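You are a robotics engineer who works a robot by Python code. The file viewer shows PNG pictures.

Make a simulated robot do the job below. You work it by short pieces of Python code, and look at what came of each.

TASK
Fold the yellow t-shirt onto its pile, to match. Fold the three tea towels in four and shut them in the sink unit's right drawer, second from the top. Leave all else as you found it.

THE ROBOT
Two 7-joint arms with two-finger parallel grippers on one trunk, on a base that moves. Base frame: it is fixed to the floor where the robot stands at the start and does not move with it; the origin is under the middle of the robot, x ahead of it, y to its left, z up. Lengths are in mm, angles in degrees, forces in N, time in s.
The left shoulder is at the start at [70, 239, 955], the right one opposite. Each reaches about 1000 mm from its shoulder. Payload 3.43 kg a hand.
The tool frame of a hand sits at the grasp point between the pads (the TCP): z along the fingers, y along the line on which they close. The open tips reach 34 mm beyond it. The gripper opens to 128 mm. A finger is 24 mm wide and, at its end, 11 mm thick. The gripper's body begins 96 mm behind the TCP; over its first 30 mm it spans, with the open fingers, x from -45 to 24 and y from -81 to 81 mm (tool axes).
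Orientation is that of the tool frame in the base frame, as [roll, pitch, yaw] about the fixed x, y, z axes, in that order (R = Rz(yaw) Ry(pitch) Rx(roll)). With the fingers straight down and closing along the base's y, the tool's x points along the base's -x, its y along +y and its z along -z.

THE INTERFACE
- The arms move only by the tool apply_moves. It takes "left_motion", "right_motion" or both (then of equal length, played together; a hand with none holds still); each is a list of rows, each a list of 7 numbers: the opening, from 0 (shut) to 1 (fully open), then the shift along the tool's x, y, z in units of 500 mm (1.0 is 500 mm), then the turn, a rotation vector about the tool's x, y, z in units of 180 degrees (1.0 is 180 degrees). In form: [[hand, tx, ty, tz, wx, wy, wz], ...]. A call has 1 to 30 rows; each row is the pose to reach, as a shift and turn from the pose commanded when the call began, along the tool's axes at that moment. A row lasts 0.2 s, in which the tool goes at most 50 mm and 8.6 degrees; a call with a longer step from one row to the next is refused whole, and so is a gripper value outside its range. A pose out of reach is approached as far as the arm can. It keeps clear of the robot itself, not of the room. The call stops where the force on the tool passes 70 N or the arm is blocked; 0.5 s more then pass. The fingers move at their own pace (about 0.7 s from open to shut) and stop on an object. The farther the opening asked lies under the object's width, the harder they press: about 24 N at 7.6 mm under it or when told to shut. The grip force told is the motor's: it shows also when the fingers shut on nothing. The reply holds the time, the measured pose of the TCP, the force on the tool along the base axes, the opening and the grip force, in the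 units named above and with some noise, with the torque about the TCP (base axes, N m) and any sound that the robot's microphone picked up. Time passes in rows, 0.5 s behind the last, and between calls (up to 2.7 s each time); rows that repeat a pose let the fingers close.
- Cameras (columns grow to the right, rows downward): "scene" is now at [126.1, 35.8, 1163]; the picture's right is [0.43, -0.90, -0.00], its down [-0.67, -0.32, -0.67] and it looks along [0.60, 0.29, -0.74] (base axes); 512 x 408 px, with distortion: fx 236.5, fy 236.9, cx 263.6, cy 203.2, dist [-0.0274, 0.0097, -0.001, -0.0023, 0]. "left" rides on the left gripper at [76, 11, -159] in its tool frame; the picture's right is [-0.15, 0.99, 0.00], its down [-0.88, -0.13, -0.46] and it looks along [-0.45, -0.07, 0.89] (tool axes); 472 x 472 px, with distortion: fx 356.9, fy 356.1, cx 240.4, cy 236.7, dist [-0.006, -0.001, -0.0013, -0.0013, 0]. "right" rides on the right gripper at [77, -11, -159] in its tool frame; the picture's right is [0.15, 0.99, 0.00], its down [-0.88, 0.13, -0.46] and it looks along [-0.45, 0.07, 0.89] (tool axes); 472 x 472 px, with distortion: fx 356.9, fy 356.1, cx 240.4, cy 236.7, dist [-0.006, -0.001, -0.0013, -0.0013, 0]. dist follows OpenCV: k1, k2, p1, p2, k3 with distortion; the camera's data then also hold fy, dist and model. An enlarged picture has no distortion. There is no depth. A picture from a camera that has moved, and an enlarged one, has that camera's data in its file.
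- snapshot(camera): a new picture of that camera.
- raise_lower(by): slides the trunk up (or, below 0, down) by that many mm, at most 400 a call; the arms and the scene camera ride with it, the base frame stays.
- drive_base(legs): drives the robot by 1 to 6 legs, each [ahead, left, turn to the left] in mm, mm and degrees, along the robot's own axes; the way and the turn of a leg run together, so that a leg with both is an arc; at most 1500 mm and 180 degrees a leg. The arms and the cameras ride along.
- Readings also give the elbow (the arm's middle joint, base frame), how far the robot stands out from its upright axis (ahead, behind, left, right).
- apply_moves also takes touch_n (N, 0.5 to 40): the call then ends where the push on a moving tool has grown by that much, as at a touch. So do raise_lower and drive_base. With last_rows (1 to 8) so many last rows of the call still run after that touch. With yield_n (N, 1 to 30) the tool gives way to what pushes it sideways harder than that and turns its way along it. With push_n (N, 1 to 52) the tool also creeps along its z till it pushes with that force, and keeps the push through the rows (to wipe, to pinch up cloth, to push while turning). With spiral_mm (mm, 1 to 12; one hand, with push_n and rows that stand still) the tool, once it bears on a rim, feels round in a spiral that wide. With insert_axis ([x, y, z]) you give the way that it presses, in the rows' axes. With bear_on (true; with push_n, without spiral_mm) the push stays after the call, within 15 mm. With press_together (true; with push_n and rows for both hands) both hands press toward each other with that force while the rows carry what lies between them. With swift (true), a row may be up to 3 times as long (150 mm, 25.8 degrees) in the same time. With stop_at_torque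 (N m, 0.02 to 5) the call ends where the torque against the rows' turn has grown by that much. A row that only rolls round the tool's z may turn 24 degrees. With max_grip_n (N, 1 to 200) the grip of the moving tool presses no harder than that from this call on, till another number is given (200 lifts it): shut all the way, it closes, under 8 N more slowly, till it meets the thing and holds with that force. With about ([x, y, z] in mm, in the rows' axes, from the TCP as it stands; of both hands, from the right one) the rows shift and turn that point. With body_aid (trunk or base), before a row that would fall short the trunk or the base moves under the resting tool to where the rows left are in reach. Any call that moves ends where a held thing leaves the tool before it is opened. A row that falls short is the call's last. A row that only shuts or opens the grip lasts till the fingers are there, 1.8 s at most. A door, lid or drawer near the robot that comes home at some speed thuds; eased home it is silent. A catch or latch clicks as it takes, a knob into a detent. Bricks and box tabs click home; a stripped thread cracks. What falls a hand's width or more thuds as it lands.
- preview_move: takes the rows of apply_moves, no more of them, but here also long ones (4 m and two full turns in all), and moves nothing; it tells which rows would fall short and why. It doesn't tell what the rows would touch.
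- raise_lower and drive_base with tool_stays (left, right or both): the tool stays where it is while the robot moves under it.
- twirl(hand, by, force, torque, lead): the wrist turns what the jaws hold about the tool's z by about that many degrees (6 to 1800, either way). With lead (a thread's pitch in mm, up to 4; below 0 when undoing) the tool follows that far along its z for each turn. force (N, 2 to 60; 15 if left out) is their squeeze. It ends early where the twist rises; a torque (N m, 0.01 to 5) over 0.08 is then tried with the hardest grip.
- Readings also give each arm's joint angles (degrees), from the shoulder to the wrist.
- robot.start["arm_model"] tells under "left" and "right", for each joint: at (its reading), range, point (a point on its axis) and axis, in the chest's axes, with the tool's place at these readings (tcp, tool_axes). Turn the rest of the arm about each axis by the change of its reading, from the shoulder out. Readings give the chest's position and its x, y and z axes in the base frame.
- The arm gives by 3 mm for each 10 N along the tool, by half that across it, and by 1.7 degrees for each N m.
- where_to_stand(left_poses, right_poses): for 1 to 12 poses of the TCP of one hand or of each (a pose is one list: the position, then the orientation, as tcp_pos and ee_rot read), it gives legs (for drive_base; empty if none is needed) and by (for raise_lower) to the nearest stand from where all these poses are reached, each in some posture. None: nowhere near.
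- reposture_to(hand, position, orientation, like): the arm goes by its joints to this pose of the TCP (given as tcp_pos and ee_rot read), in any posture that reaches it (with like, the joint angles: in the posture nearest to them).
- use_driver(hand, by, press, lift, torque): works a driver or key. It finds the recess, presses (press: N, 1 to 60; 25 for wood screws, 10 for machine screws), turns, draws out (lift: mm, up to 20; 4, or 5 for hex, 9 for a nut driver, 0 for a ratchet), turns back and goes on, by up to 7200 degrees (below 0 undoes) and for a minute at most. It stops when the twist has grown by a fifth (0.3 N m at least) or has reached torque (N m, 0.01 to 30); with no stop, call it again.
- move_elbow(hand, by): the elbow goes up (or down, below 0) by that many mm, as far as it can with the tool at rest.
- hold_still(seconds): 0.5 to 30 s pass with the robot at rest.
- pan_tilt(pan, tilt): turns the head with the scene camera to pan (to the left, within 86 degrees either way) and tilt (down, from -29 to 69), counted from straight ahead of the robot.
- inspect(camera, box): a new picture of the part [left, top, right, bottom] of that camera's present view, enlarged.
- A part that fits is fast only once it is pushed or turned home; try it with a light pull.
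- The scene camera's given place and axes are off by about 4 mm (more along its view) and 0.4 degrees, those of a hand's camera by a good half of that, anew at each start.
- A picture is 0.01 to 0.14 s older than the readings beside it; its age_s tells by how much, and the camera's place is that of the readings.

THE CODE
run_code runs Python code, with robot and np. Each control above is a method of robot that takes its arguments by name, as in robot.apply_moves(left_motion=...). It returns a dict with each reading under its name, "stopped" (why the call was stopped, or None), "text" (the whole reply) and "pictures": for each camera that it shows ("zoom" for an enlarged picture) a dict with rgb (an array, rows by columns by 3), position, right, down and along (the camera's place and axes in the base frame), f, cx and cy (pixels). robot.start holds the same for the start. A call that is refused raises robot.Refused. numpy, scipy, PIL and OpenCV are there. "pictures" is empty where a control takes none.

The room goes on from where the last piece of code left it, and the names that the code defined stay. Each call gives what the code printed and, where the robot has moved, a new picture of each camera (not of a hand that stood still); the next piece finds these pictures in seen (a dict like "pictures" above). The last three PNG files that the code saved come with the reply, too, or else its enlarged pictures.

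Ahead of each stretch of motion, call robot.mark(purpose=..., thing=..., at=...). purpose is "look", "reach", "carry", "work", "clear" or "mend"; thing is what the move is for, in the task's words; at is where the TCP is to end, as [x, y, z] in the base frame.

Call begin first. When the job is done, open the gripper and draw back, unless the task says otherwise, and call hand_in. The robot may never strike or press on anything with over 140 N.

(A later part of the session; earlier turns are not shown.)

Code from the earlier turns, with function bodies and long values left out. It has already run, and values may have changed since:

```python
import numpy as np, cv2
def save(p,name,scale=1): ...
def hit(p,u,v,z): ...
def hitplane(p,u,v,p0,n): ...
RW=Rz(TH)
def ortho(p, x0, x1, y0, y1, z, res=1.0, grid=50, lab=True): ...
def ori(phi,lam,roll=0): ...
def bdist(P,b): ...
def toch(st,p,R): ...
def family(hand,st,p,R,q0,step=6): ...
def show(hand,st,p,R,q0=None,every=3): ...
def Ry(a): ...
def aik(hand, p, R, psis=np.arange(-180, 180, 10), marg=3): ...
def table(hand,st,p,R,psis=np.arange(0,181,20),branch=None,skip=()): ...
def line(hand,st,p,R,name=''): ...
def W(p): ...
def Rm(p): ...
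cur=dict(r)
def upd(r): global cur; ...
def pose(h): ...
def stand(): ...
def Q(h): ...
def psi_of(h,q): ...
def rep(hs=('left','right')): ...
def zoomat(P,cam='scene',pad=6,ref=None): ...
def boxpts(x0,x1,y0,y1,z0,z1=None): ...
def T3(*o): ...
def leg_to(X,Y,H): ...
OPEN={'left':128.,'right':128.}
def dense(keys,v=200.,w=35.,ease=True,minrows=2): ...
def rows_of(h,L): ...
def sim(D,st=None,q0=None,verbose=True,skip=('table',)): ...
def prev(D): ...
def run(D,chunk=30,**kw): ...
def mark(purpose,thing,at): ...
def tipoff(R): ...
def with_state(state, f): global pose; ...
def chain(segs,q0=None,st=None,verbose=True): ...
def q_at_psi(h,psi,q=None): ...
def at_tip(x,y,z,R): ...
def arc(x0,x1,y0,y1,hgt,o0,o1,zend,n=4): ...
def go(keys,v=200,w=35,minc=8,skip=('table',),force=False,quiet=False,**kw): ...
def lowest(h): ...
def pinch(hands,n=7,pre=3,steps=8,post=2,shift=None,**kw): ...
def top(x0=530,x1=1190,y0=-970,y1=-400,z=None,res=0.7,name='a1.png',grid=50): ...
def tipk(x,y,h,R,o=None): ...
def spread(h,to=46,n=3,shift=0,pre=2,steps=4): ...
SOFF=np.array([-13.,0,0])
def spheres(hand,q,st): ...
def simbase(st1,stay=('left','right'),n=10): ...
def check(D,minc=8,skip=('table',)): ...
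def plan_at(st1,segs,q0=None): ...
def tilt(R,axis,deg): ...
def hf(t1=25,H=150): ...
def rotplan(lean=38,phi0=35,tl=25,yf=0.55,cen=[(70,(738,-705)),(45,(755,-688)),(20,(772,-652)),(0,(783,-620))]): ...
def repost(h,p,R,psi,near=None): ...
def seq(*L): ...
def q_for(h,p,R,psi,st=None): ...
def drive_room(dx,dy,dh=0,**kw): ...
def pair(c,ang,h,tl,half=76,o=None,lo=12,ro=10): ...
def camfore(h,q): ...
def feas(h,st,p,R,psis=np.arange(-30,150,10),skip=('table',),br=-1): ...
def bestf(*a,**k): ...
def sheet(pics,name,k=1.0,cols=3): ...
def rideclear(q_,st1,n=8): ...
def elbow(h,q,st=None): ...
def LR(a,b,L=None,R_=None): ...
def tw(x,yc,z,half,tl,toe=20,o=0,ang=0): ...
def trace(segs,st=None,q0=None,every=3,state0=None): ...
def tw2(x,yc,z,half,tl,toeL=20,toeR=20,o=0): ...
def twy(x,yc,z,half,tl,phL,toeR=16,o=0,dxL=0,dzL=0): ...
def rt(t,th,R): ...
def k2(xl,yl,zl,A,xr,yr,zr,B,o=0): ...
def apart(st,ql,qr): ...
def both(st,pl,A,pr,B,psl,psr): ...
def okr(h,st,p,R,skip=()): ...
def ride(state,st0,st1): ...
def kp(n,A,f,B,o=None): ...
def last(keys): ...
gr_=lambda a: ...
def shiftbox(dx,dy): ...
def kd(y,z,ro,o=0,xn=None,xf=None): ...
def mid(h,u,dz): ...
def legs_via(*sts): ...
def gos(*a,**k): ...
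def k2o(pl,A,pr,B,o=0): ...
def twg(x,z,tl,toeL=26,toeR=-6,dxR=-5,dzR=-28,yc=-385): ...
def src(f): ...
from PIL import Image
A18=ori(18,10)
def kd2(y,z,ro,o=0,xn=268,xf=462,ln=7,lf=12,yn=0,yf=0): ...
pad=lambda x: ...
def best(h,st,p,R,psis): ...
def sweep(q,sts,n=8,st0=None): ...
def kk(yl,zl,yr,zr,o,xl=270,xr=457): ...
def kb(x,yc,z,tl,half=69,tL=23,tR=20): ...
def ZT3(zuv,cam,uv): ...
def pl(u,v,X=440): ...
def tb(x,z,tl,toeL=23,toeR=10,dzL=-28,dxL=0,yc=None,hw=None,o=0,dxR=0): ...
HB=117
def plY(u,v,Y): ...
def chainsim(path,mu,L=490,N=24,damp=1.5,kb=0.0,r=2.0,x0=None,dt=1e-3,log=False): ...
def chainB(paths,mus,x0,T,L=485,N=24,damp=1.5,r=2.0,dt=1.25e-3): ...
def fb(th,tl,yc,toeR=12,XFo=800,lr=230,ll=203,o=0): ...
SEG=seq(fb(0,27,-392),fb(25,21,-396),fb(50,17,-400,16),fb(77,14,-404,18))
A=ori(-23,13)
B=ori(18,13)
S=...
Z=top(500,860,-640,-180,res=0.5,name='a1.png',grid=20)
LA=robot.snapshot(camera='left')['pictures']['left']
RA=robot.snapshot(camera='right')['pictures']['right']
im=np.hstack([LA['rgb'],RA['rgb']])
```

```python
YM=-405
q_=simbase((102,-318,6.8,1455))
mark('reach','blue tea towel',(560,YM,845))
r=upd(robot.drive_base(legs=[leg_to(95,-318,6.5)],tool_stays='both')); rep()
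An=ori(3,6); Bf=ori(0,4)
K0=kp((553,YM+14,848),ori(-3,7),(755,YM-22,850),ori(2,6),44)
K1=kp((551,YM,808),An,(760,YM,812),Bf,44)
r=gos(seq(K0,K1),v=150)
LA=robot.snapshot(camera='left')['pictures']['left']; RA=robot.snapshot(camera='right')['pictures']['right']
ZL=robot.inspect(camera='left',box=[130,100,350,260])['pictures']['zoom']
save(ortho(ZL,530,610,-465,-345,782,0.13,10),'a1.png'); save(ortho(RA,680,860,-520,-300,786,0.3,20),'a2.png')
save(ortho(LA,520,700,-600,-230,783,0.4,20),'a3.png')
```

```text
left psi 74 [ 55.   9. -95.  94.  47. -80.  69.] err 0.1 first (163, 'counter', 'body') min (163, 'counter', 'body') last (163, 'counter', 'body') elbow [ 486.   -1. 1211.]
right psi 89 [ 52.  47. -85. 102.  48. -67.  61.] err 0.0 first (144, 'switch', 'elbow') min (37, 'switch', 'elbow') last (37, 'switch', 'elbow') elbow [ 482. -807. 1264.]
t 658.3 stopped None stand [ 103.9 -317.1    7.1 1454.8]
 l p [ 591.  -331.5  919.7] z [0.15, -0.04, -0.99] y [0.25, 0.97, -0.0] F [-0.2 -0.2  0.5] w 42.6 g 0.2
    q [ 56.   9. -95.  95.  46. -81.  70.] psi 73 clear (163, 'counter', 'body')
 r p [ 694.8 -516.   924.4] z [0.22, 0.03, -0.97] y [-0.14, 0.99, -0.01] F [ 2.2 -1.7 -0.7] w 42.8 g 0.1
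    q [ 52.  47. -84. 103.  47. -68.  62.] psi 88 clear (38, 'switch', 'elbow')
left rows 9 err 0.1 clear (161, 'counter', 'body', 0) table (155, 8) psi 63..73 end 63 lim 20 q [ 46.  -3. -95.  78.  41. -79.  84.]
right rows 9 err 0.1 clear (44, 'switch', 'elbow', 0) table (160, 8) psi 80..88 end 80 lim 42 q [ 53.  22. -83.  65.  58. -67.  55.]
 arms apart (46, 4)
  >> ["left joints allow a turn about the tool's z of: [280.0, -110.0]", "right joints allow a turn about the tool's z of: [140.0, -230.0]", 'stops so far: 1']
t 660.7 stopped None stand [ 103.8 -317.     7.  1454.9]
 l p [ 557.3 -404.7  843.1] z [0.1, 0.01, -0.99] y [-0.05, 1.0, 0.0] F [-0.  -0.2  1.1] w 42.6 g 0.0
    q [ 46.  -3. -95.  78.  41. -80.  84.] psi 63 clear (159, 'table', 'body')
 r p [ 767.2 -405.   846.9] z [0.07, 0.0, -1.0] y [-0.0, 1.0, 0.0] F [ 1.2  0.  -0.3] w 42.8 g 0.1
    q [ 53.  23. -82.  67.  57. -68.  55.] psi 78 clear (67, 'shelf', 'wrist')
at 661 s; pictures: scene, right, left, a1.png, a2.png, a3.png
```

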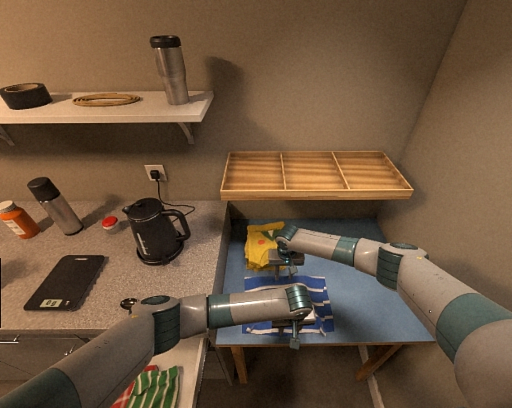

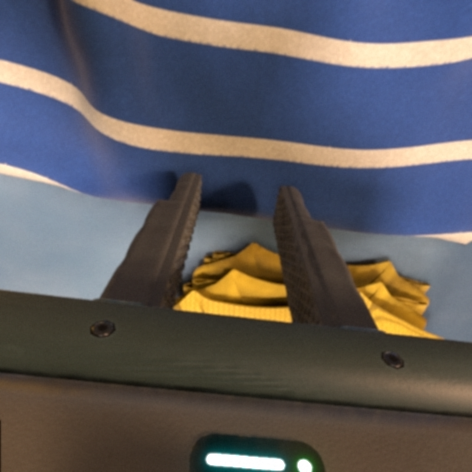

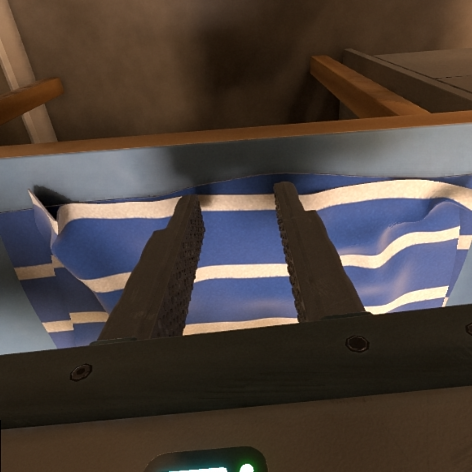

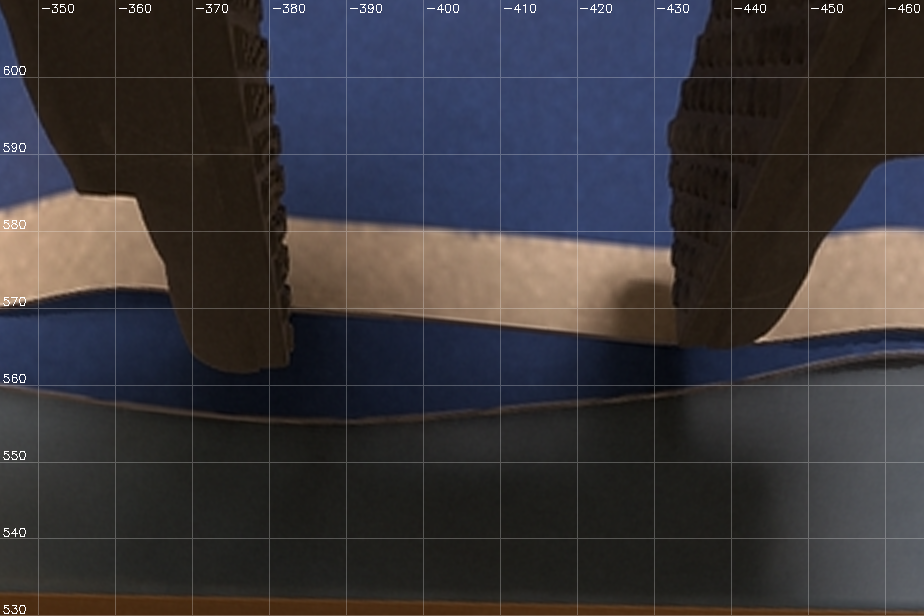

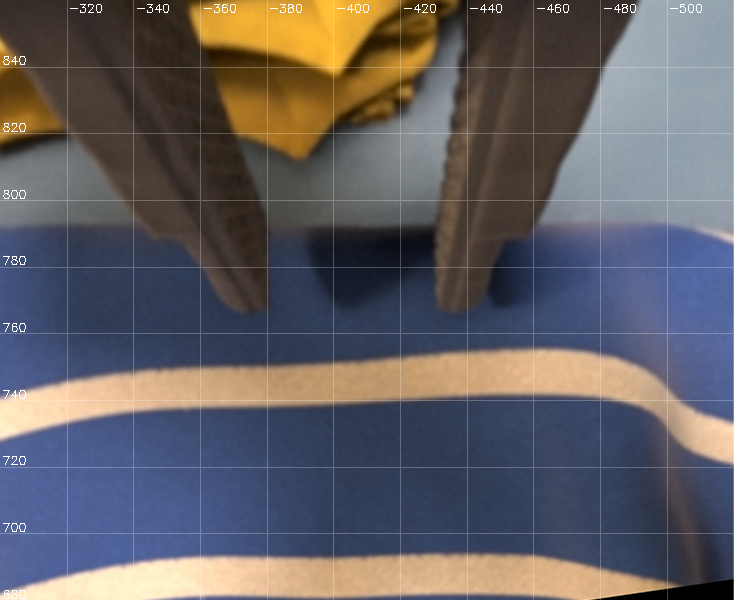

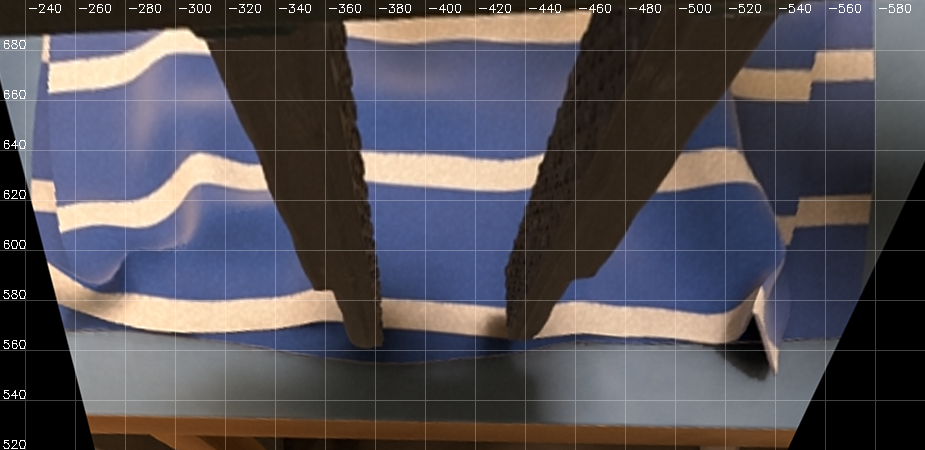

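```python
YM=-401
r=gos(seq(kp((559,YM,797),An,(762,YM-3,800),Bf,42),kp((559.5,YM,784),An,(762,YM-3,786),Bf,42)),v=70,quiet=True)
mark('work','blue tea towel',(566,YM,816))
r=pinch(('left','right'),n=6.5,pre=3,steps=6,post=1)
ZL=robot.inspect(camera='left',box=[150,130,330,310])['pictures']['zoom'];ZR=robot.inspect(camera='right',box=[150,110,330,290])['pictures']['zoom']
save(np.hstack([ZL['rgb'],ZR['rgb']]),'a1.png')
```

```text
>> ["left joints allow a turn about the tool's z of: [270.0, -110.0]", "right joints allow a turn about the tool's z of: [150.0, -230.0]", 'stops so far: 1']
['stops so far: 1']
t 670.6 stopped None stand [ 102.4 -317.1    7.  1454.8]
 l p [ 567.5 -400.5  816.2] z [0.11, 0.0, -0.99] y [-0.05, 1.0, -0.0] F [ 1.6 -0.1  5.1] w 0.0 g 10.3
    q [ 44.  -4. -94.  73.  39. -76.  81.] psi 63 clear (131, 'table', 'body')
 r p [ 770.1 -404.   816.8] z [0.06, 0.0, -1.0] y [-0.0, 1.0, -0.0] F [-0.5 -1.2  7.4] w 2.5 g 23.0
    q [ 52.  20. -83.  59.  58. -65.  51.] psi 79 clear (78, 'shelf', 'wrist')
[array([ 561.3, -401. ,  781.3]), array([ 762.3, -404.1,  782.2])]
at 671 s; pictures: scene, right, left, a1.png
```

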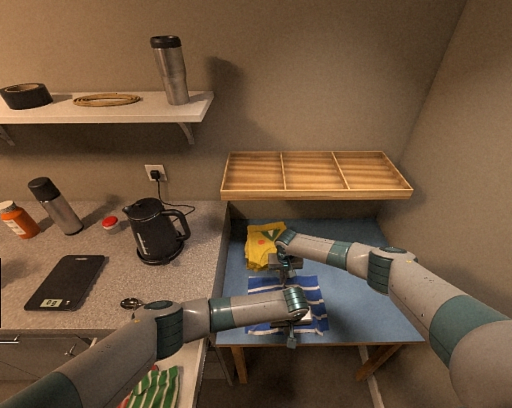

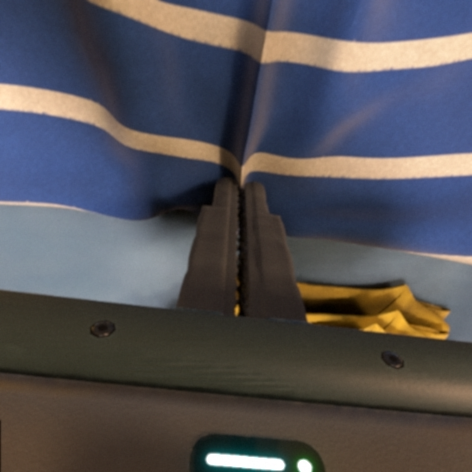

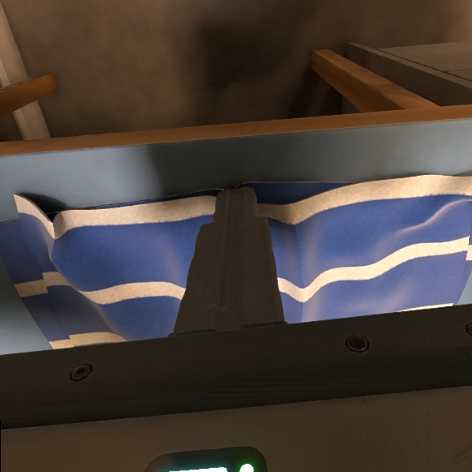

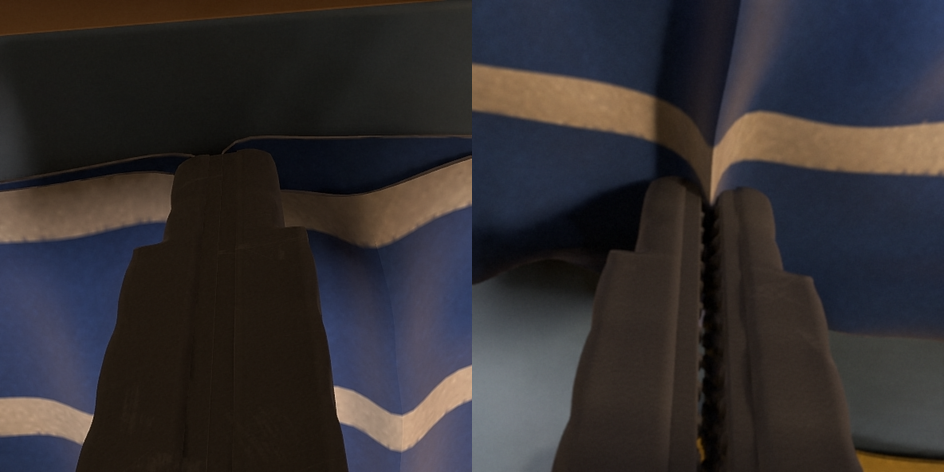

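```python
mark('carry','blue tea towel',(566,YM,838))
r=go({'left':[(at_tip(560,YM,803,An),An,0)]},v=60,quiet=True); rep(('left',))
ZL=robot.inspect(camera='left',box=[110,100,370,300])['pictures']['zoom']; save(ZL,'a1.png',2)
```

```text
>> ["left joints allow a turn about the tool's z of: [280.0, -110.0]", 'stops so far: 1']
t 671.8 stopped None stand [ 102.5 -317.1    7.  1454.8]
 l p [ 565.9 -400.1  835.4] z [0.1, 0.01, -0.99] y [-0.05, 1.0, 0.01] F [-0.6 -0.4  0.1] w 0.0 g 9.9
    q [ 45.  -3. -94.  76.  40. -79.  82.] psi 63 clear (150, 'table', 'body')
at 672 s; pictures: scene, left, a1.png
```

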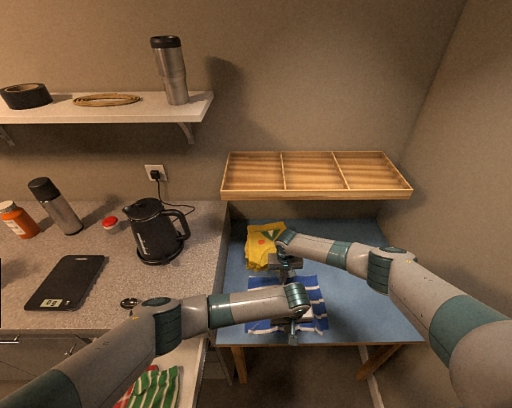

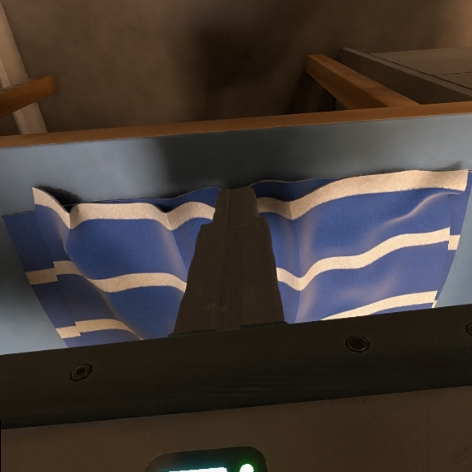

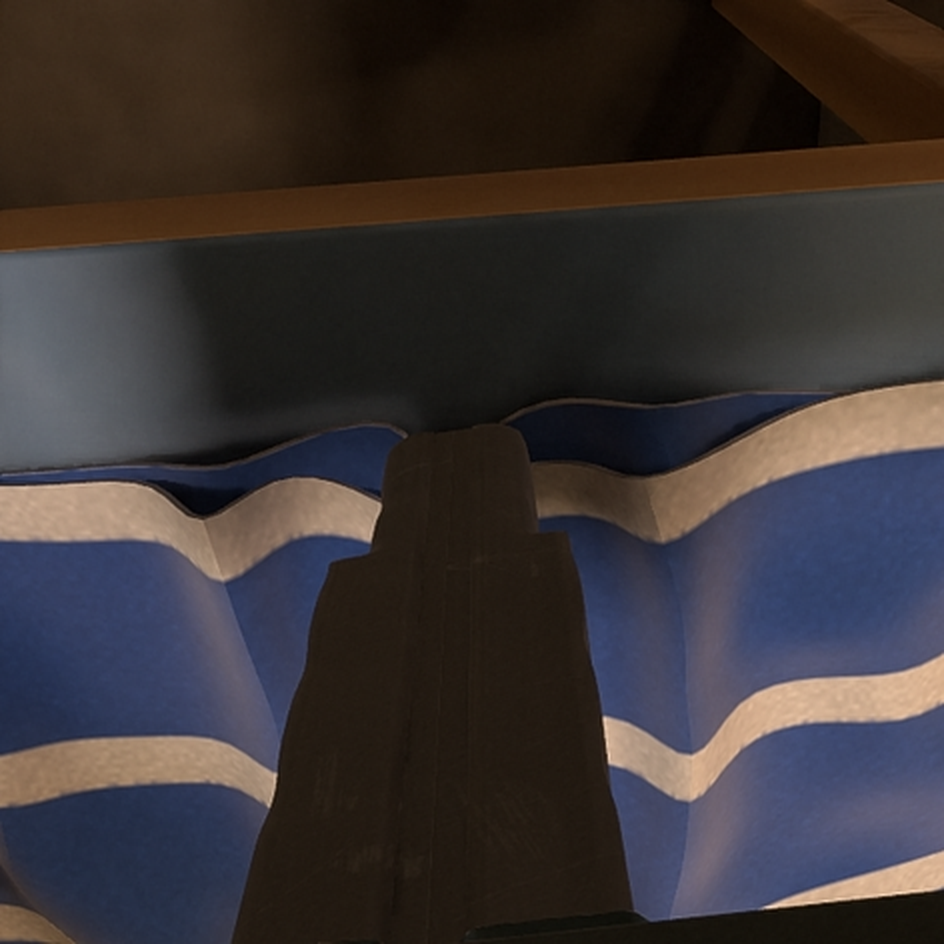

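```python
mark('mend','blue tea towel',(566,YM,838))
p,R=pose('left')
r=go({'left':[(p,R,44)]},quiet=True)
ZL=robot.inspect(camera='left',box=[110,100,370,300])['pictures']['zoom']; save(ZL,'a1.png',2)
save(ortho(ZL,530,610,-465,-335,782,0.14,10),'a2.png')
```

```text
>> ["left joints allow a turn about the tool's z of: [280.0, -110.0]", 'stops so far: 1']
at 673 s; pictures: scene, left, a1.png, a2.png
```

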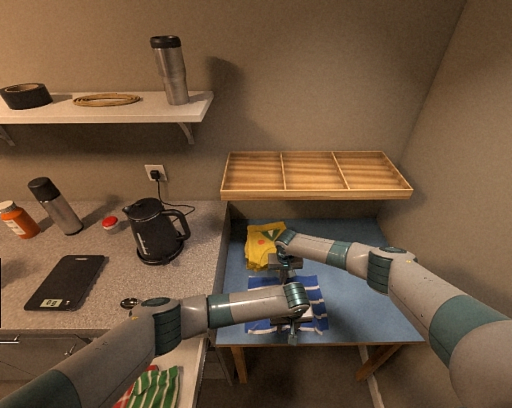

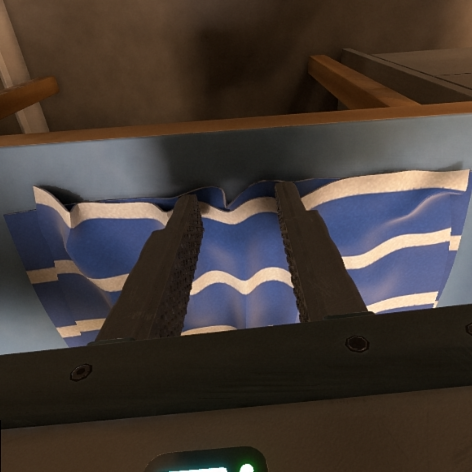

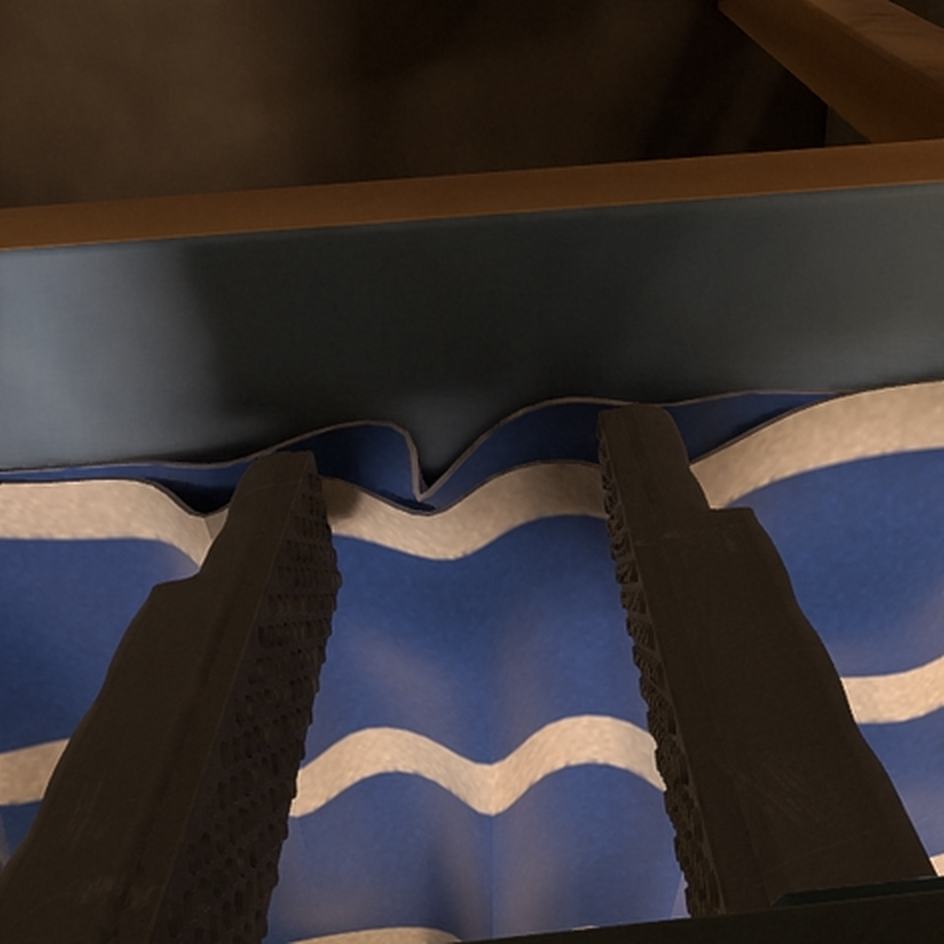

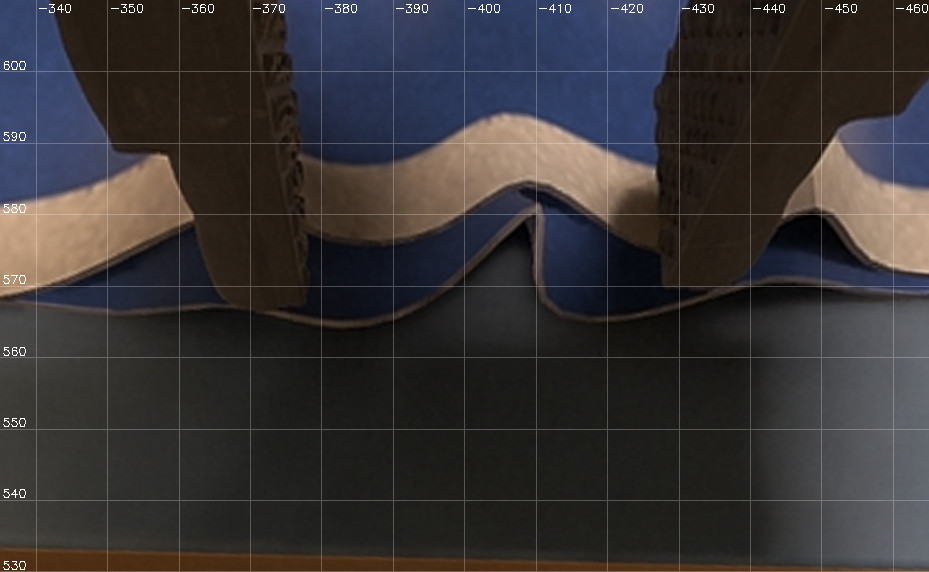

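```python
An2=ori(3,4)
r=go({'left':[(at_tip(567,-406,799,An2),An2,40),(at_tip(567,-406,784,An2),An2,40)]},v=60,quiet=True)
r=pinch(('left',),n=6.5,pre=2,steps=6,post=1)
r=robot.inspect(camera='left',box=[150,130,330,310]); save(r['pictures']['zoom'],'a1.png')
```

```text
>> ["left joints allow a turn about the tool's z of: [270.0, -110.0]", 'stops so far: 1']
['stops so far: 1']
t 687.2 stopped None stand [ 102.  -317.1    7.  1454.9]
 l p [ 574.7 -406.4  816.1] z [0.07, 0.0, -1.0] y [-0.05, 1.0, -0.0] F [-0.9 -0.1  5.8] w 7.6 g 3.7
    q [ 44.  -5. -92.  69.  42. -76.  77.] psi 61 clear (132, 'table', 'body')
[array([ 567.2, -406.9,  781.5])]
at 687 s; pictures: scene, left, a1.png
```

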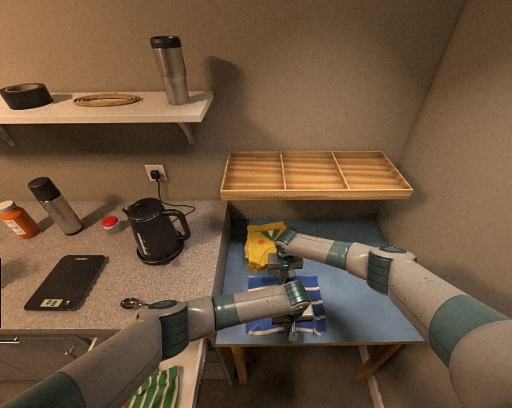

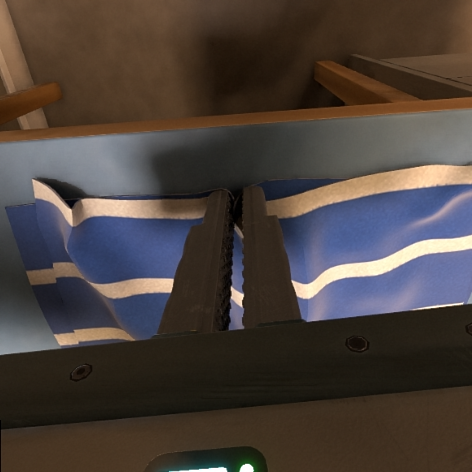

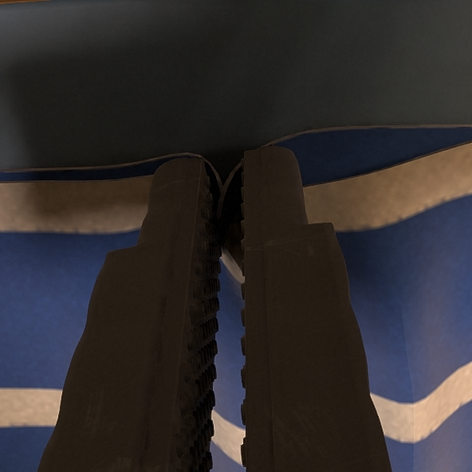

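```python
r=upd(robot.apply_moves(left_motion=[[0,0,0,0,0,0,0]])); OPEN['left']=0.; print(cur['left_width'],cur['left_grasp_force'])
mark('carry','blue tea towel',(570,-403,870))
r=gos(seq(kp((566,-405,835),An2,(763,-404,835),Bf,0)),v=80,quiet=True); rep()
ZL=robot.inspect(camera='left',box=[110,60,370,300])['pictures']['zoom']; save(ZL,'a1.png',1.5)
```

```text
7.6 3.6
  >> ["left joints allow a turn about the tool's z of: [270.0, -110.0]", "right joints allow a turn about the tool's z of: [140.0, -230.0]", 'stops so far: 1']
t 689.2 stopped None stand [ 103.9 -317.3    7.  1454.8]
 l p [ 574.1 -404.3  867.2] z [0.07, 0.01, -1.0] y [-0.05, 1.0, 0.01] F [-0.2 -0.2  0.1] w 7.3 g 3.0
    q [ 47.  -3. -90.  78.  43. -83.  80.] psi 61 clear (179, 'counter', 'fore')
 r p [ 770.3 -404.1  866.7] z [0.07, -0.0, -1.0] y [0.01, 1.0, -0.0] F [ 0.4  0.5 -1.1] w 2.5 g 22.8
    q [ 54.  24. -81.  69.  57. -70.  56.] psi 78 clear (59, 'shelf', 'wrist')
at 689 s; pictures: scene, right, left, a1.png
```

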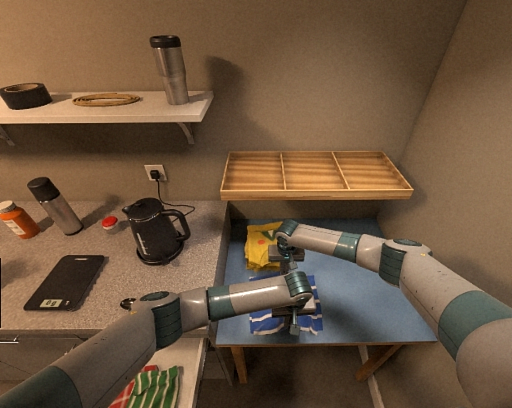

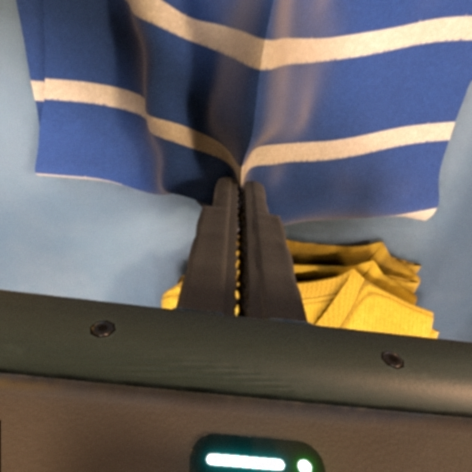

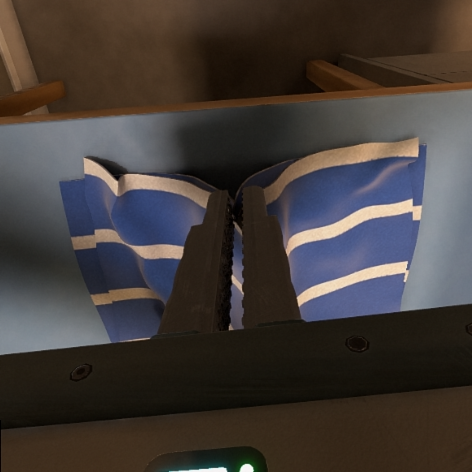

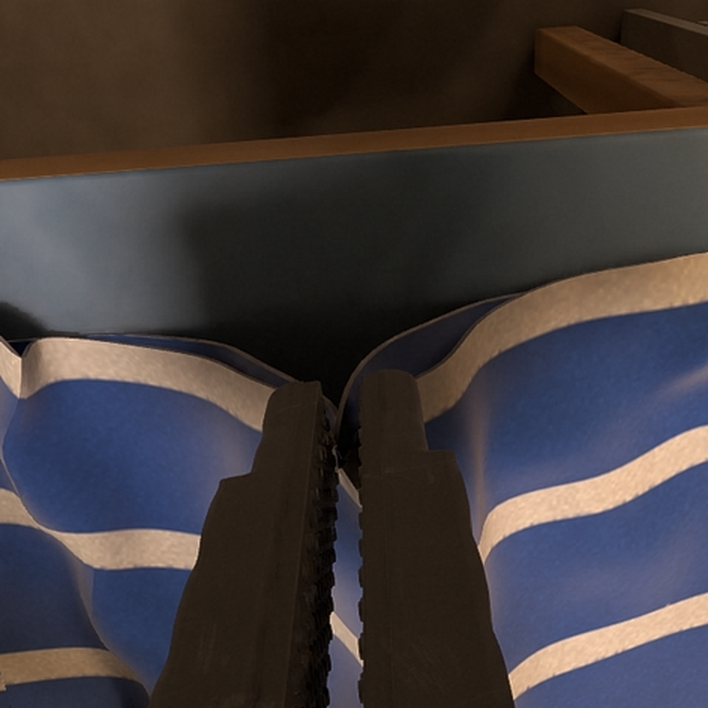

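```python
mark('carry','blue tea towel',(556,-368,1140))
KB=kp((560,-390,990),ori(-3,9),(758,-402,990),ori(-4,8),0)
KC=kp((553,-368,1105),ori(-8,13),(750,-396,1105),ori(-8,11),0)
r=gos(seq(KB,KC),v=130)
LA=robot.snapshot(camera='left')['pictures']['left']; RA=robot.snapshot(camera='right')['pictures']['right']
im=np.hstack([LA['rgb'],RA['rgb']]); Image.fromarray(im).resize((1888,944),Image.LANCZOS).save('a3.png')
```

```text
left rows 14 err 0.0 clear (179, 'counter', 'fore', 0) table (184, 0) psi 61..66 end 66 lim 7 q [  65.    3.  -80.  115.   57. -108.   88.]
right rows 14 err 0.0 clear (58, 'shelf', 'wrist', 1) table (184, 0) psi 75..78 end 75 lim 19 q [ 70.  32. -74. 101.  63. -96.  80.]
 arms apart (34, 0)
  >> ["left joints allow a turn about the tool's z of: [280.0, -90.0]", "right joints allow a turn about the tool's z of: [100.0, -260.0]", 'stops so far: 1']
t 692.8 stopped None stand [ 104.3 -317.2    7.  1454.4]
 l p [ 555.1 -367.6 1140.2] z [0.22, -0.03, -0.97] y [0.14, 0.99, 0.0] F [-0.4 -0.5  0.1] w 7.1 g 3.0
    q [ 74.   3. -88. 116.  62. -99.  94.] psi 78 clear (209, 'kettle', 'elbow')
 r p [ 752.3 -396.6 1140.6] z [0.19, -0.03, -0.98] y [0.13, 0.99, -0.0] F [ 2.2 -0.6 -0.9] w 2.5 g 23.4
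    q [ 71.  32. -75. 103.  64. -96.  80.] psi 75 clear (124, 'shelf', 'body')
at 693 s; pictures: scene, right, left, a3.png
```

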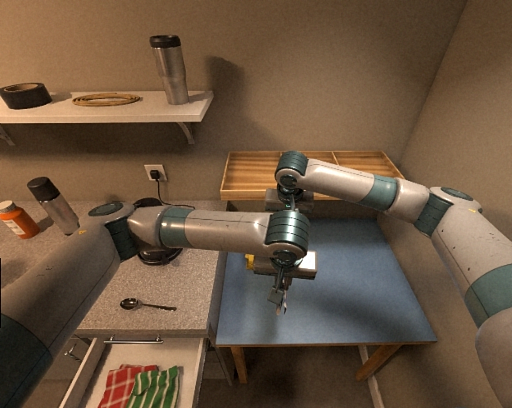

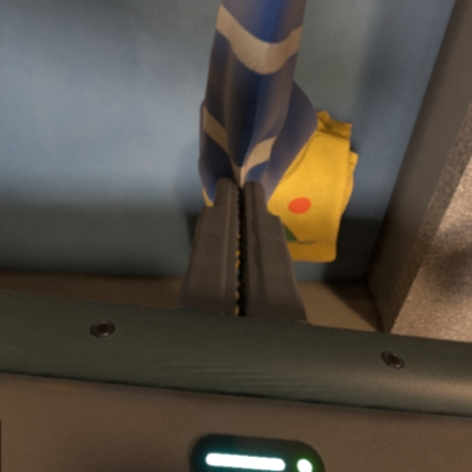

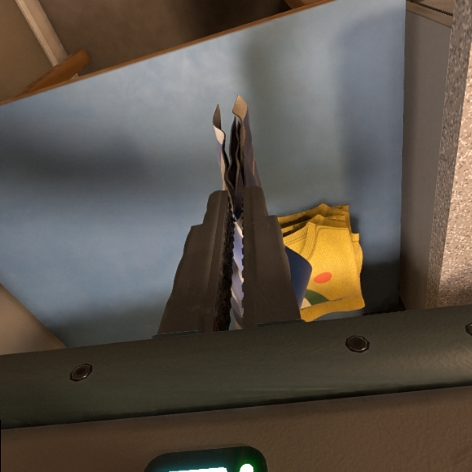

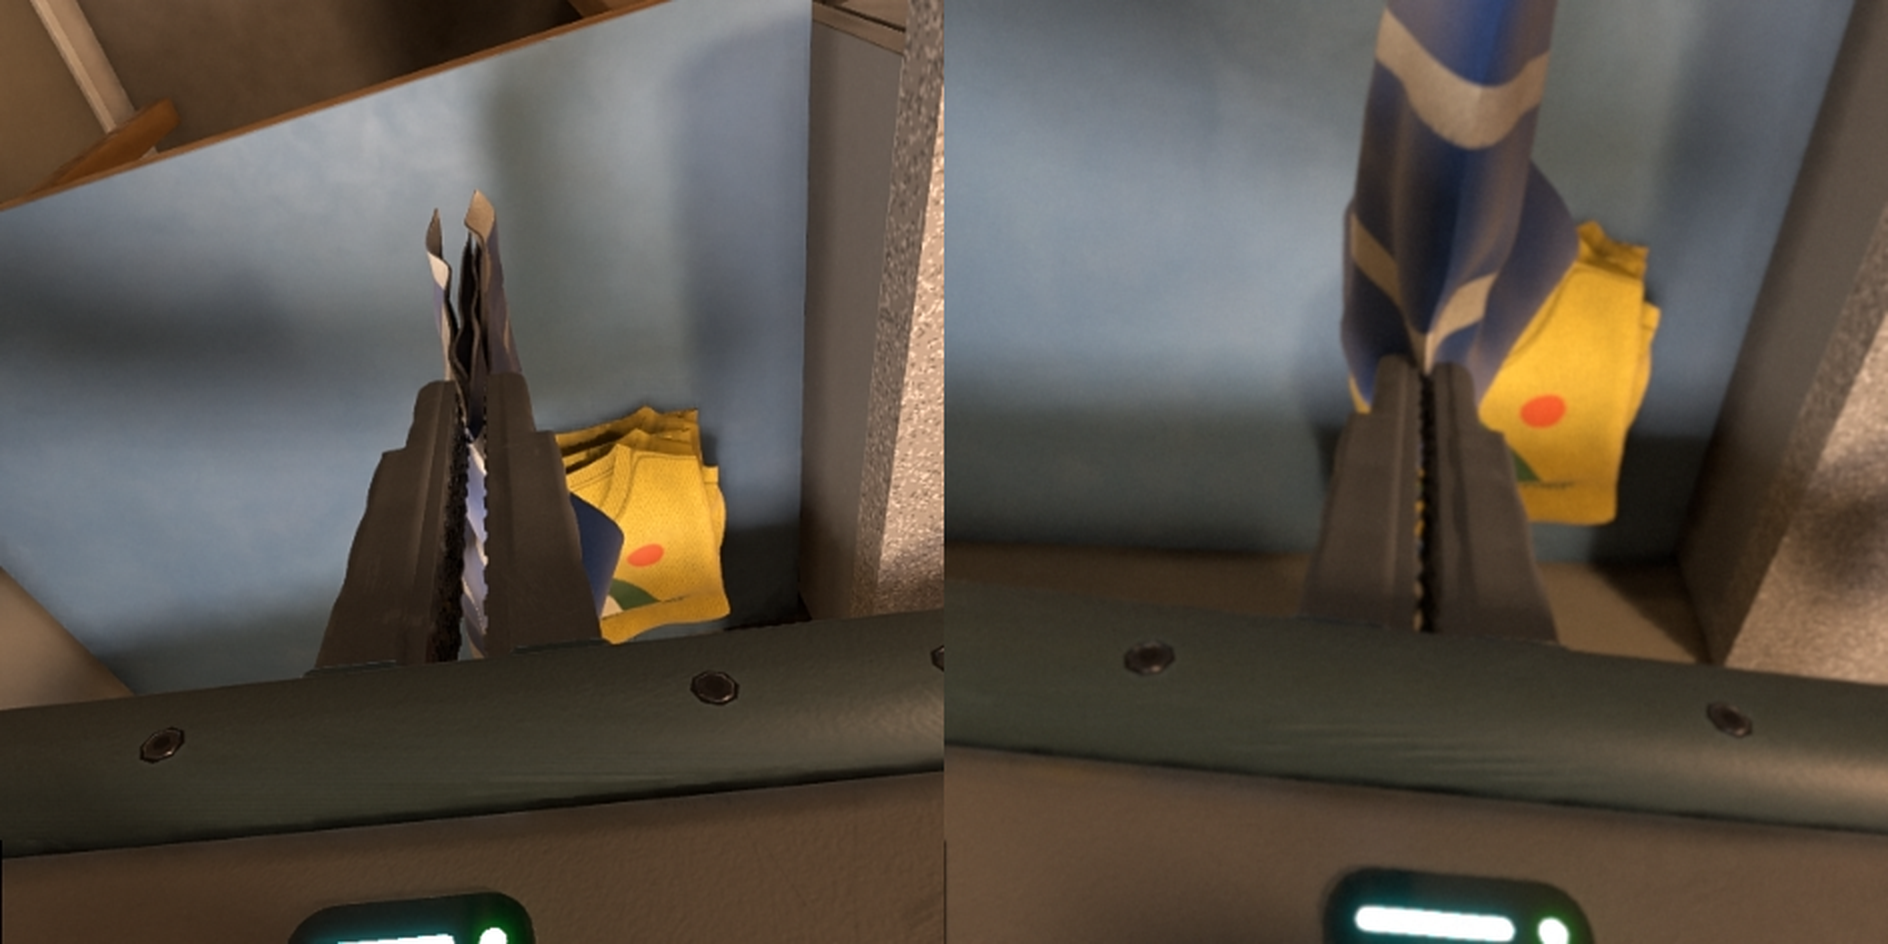

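```python
mark('carry','blue tea towel',(380,65,1140))
r=upd(robot.drive_base(legs=[leg_to(60,-270,58)])); shiftbox(-15,13); rep()
P=robot.snapshot(camera='scene')['pictures']['scene']; save(P,'a2.png',2)
Z=top(140,620,-140,400,z=692,res=0.7,name='a1.png',grid=50)
```

```text
t 695.8 stopped None stand [  61.6 -266.3   58.8 1454.4]
 l p [ 380.6   56.3 1140.3] z [0.16, 0.15, -0.97] y [-0.69, 0.72, 0.0] F [-0.4 -0.3  0.4] w 6.9 g 2.2
    q [ 74.   3. -88. 116.  62. -99.  94.] psi 77 clear (337, 'kettle', 'body')
 r p [ 525.2  193.9 1140.3] z [0.14, 0.13, -0.98] y [-0.69, 0.72, 0.0] F [ 1.2  0.3 -1.1] w 2.5 g 22.7
    q [ 71.  32. -75. 103.  64. -96.  80.] psi 75 clear (169, 'shelf', 'elbow')
at 697 s; pictures: scene, right, left, a2.png, a1.png
```

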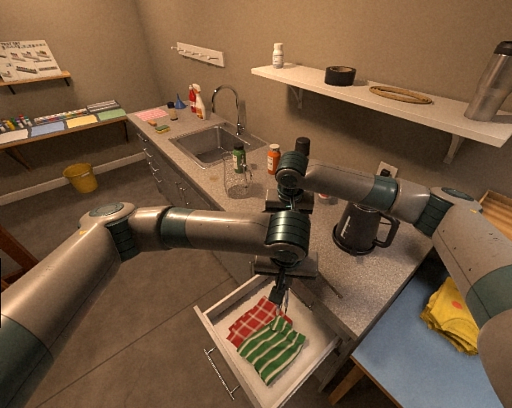

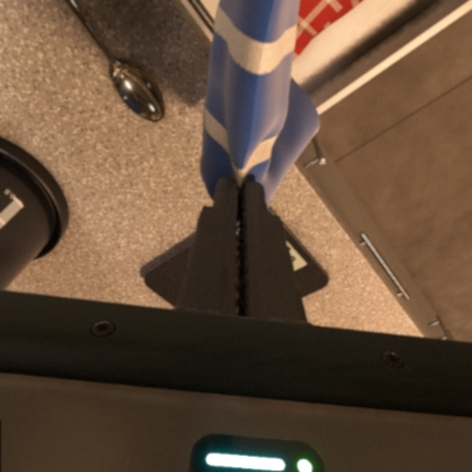

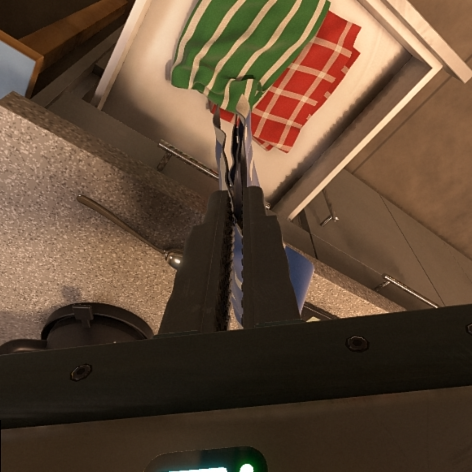

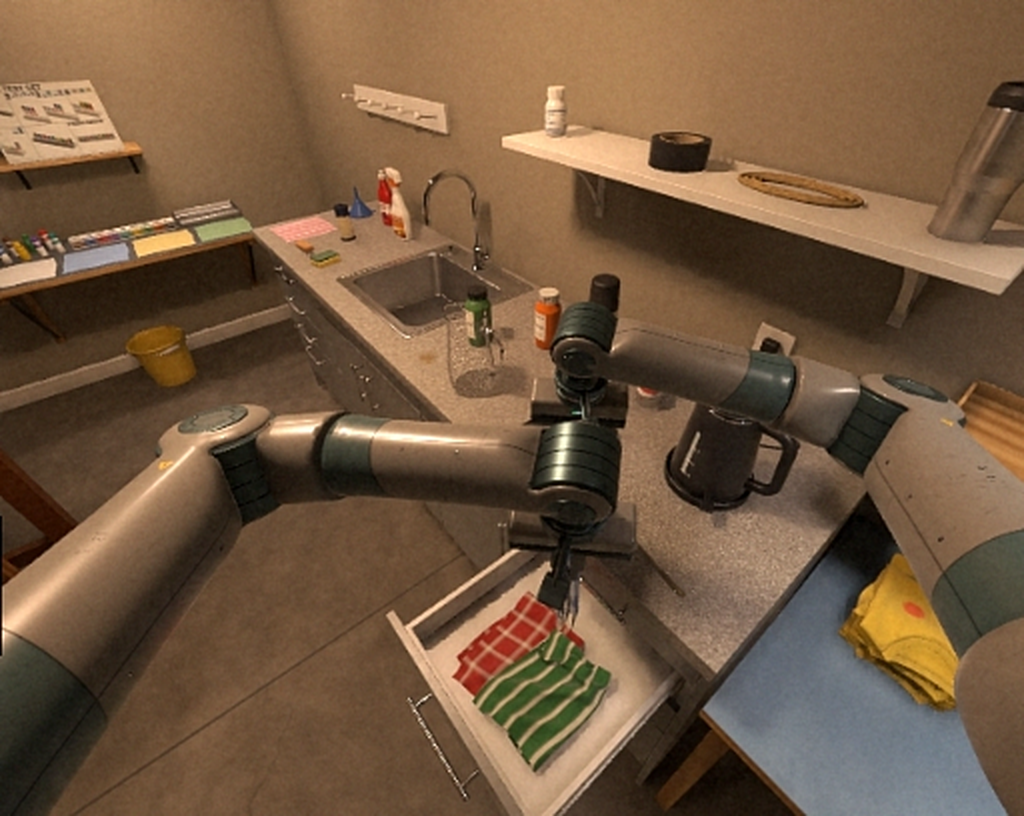

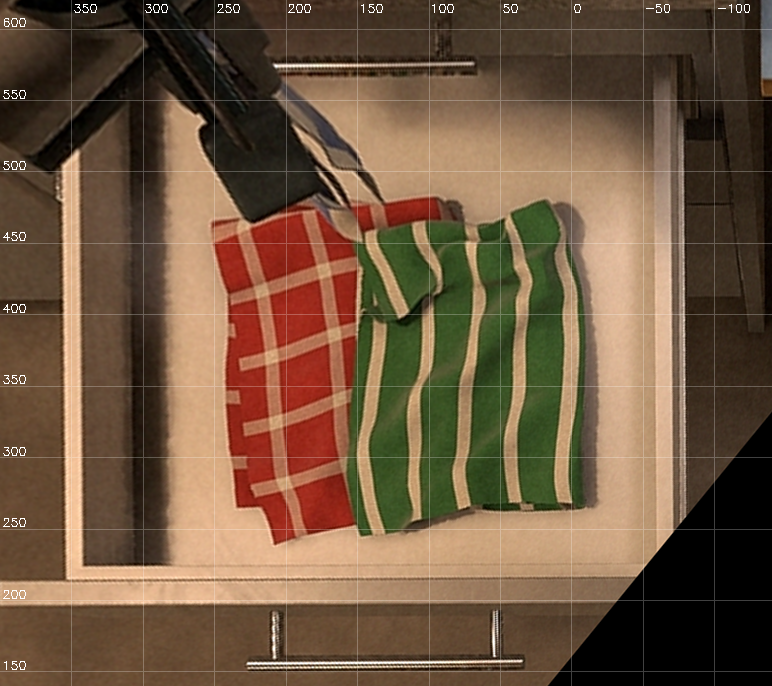

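```python
shiftbox(-10,9)
KW=dict(ln=9,lf=11,xn=272,xf=470)
Ka=kp((295,150,1065),A18,(484,207,1065),A18,0)
S1=seq(Ka,kd2(280,925,0,**KW),kd2(285,835,0,**KW))
S2=seq(kd2(284,795,0,**KW),kd2(266,765,3,**KW),kd2(225,735,9,**KW),kd2(178,690,15,**KW),kd2(138,648,19,**KW))
S3=seq(kd2(124,650,19,22,**KW),kd2(110,662,17,38,**KW),kd2(105,720,10,40,**KW),kd2(110,790,4,40,**KW))
chain([S1,S2,S3])
mark('carry','blue tea towel',(276,285,870))
r=gos(S1,v=190,quiet=True); rep()
LA=robot.snapshot(camera='left')['pictures']['left']; RA=robot.snapshot(camera='right')['pictures']['right']
Z=zoomat(list(boxpts(220,520,130,350,630))+list(boxpts(230,520,250,320,850))); save(Z,'a1.png',2)
```

```text
left rows 14 err 0.1 clear (236, 'counter', 'body', 13) table (470, 13) psi 78..92 end 92 lim 17 q [  60.   26. -100.   83.   63.  -57.    7.]
right rows 14 err 0.1 clear (79, 'counter', 'body', 13) table (368, 13) psi 69..75 end 69 lim 15 q [ 55.   4. -79.  49.  47. -77. 108.]
 arms apart (32, 9)
left rows 9 err 0.1 clear (30, 'dpanel', 'body', 8) table (270, 8) psi 77..92 end 77 lim 32 q [  38.    9. -108.   70.   17.  -59.   39.]
right rows 9 err 0.1 clear (23, 'h1', 'body', 6) table (163, 8) psi 69..74 end 74 lim 24 q [ 33.  20. -84.  63.  18. -46. 132.]
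 arms apart (32, 0)
left rows 8 err 0.1 clear (30, 'dpanel', 'body', 0) table (258, 2) psi 75..79 end 79 lim 32 q [  49.   19. -103.   98.   37.  -68.   34.]
right rows 8 err 0.1 clear (22, 'h1', 'body', 0) table (143, 2) psi 74..75 end 74 lim 38 q [ 43.  27. -84.  89.  37. -77. 127.]
 arms apart (32, 0)
  >> ["left joints allow a turn about the tool's z of: [190.0, -220.0]", "right joints allow a turn about the tool's z of: [70.0, -290.0]", 'stops so far: 1']
t 701.2 stopped None stand [  58.7 -263.9   58.8 1455.2]
 l p [276.1 285.6 869.6] z [0.16, -0.0, -0.99] y [0.0, 1.0, -0.0] F [ 0.3 -0.7  0.6] w 4.2 g 23.9
    q [ 60.  26. -99.  84.  62. -57.   8.] psi 92 clear (238, 'counter', 'body')
 r p [472.9 285.8 870.1] z [0.19, -0.0, -0.98] y [-0.0, 1.0, -0.0] F [2. 1. 0.] w 2.5 g 23.2
    q [ 55.   5. -78.  51.  46. -78. 108.] psi 68 clear (84, 'counter', 'body')
at 701 s; pictures: scene, right, left, a1.png
```

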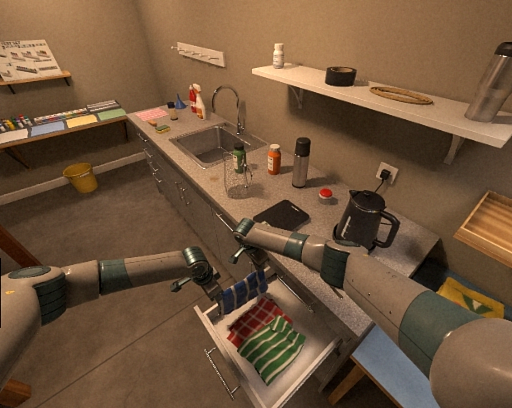

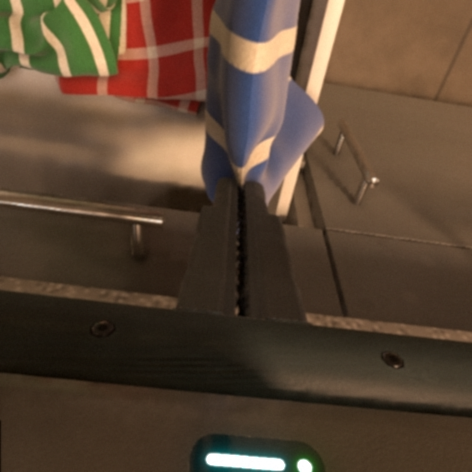

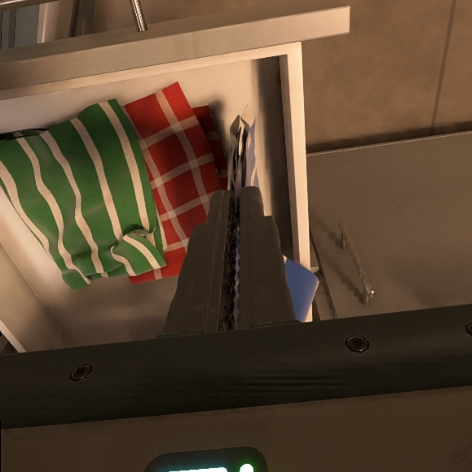

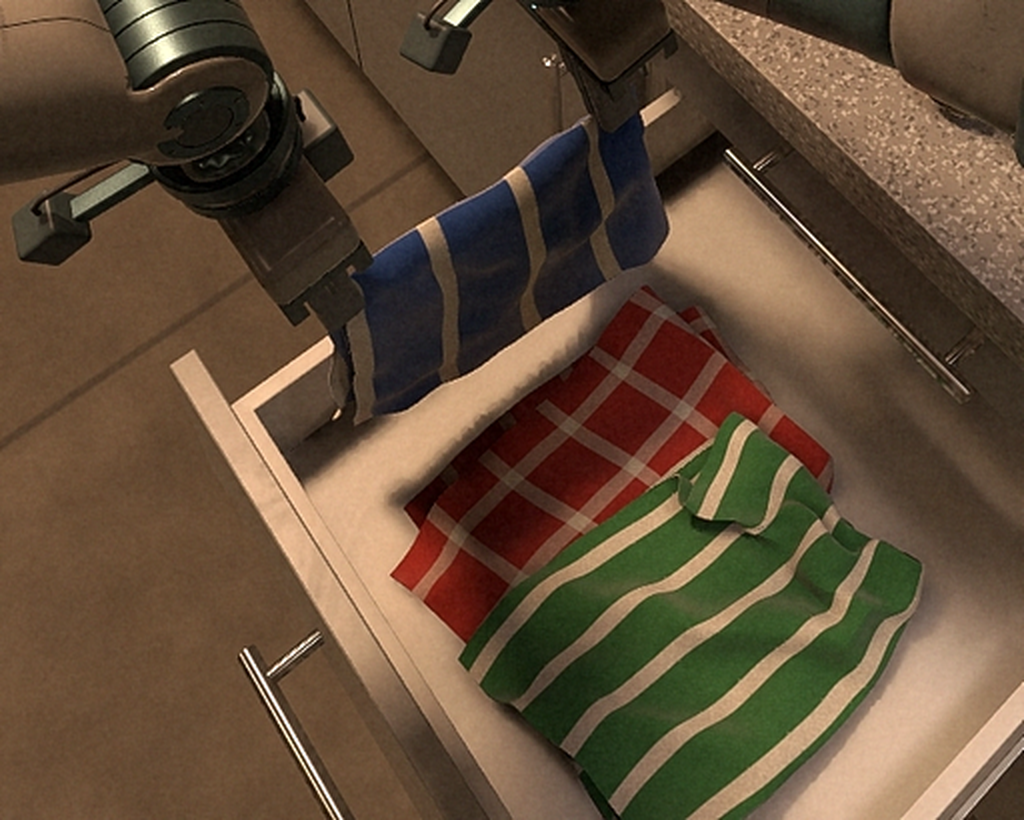

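```python
print('flare',T3((LA,319,281),(RA,324,122)))
print('near corner',T3((Z,357/2,423/2),(LA,237,120)))
print('wall top inner',Rm(hit(LA,290,120,692)).round(),Rm(hit(LA,300,250,692)).round())
Zc=dict(Z); Zc['position']=np.array(Z['position'])+RW@SOFF
print([Rm(hitplane(Zc,u/2,v/2,W([0,280,0]),RW@np.array([0,1,0.]))).round() for u,v in [(357,423),(450,380),(530,327),(615,277),(650,262),(668,232)]])
```

```text
flare ([465.8, 350.0, 720.3], [1.0, 1.0])
near corner ([278.6, 287.0, 704.6], [2.6, 2.6])
wall top inner [287. 333. 692.] [441. 335. 692.]
[array([265., 280., 723.]), array([329., 280., 692.]), array([391., 280., 683.]), array([462., 280., 664.]), array([494., 280., 648.]), array([510., 280., 670.])]
at 701 s; pictures: none, as the robot has not moved
```

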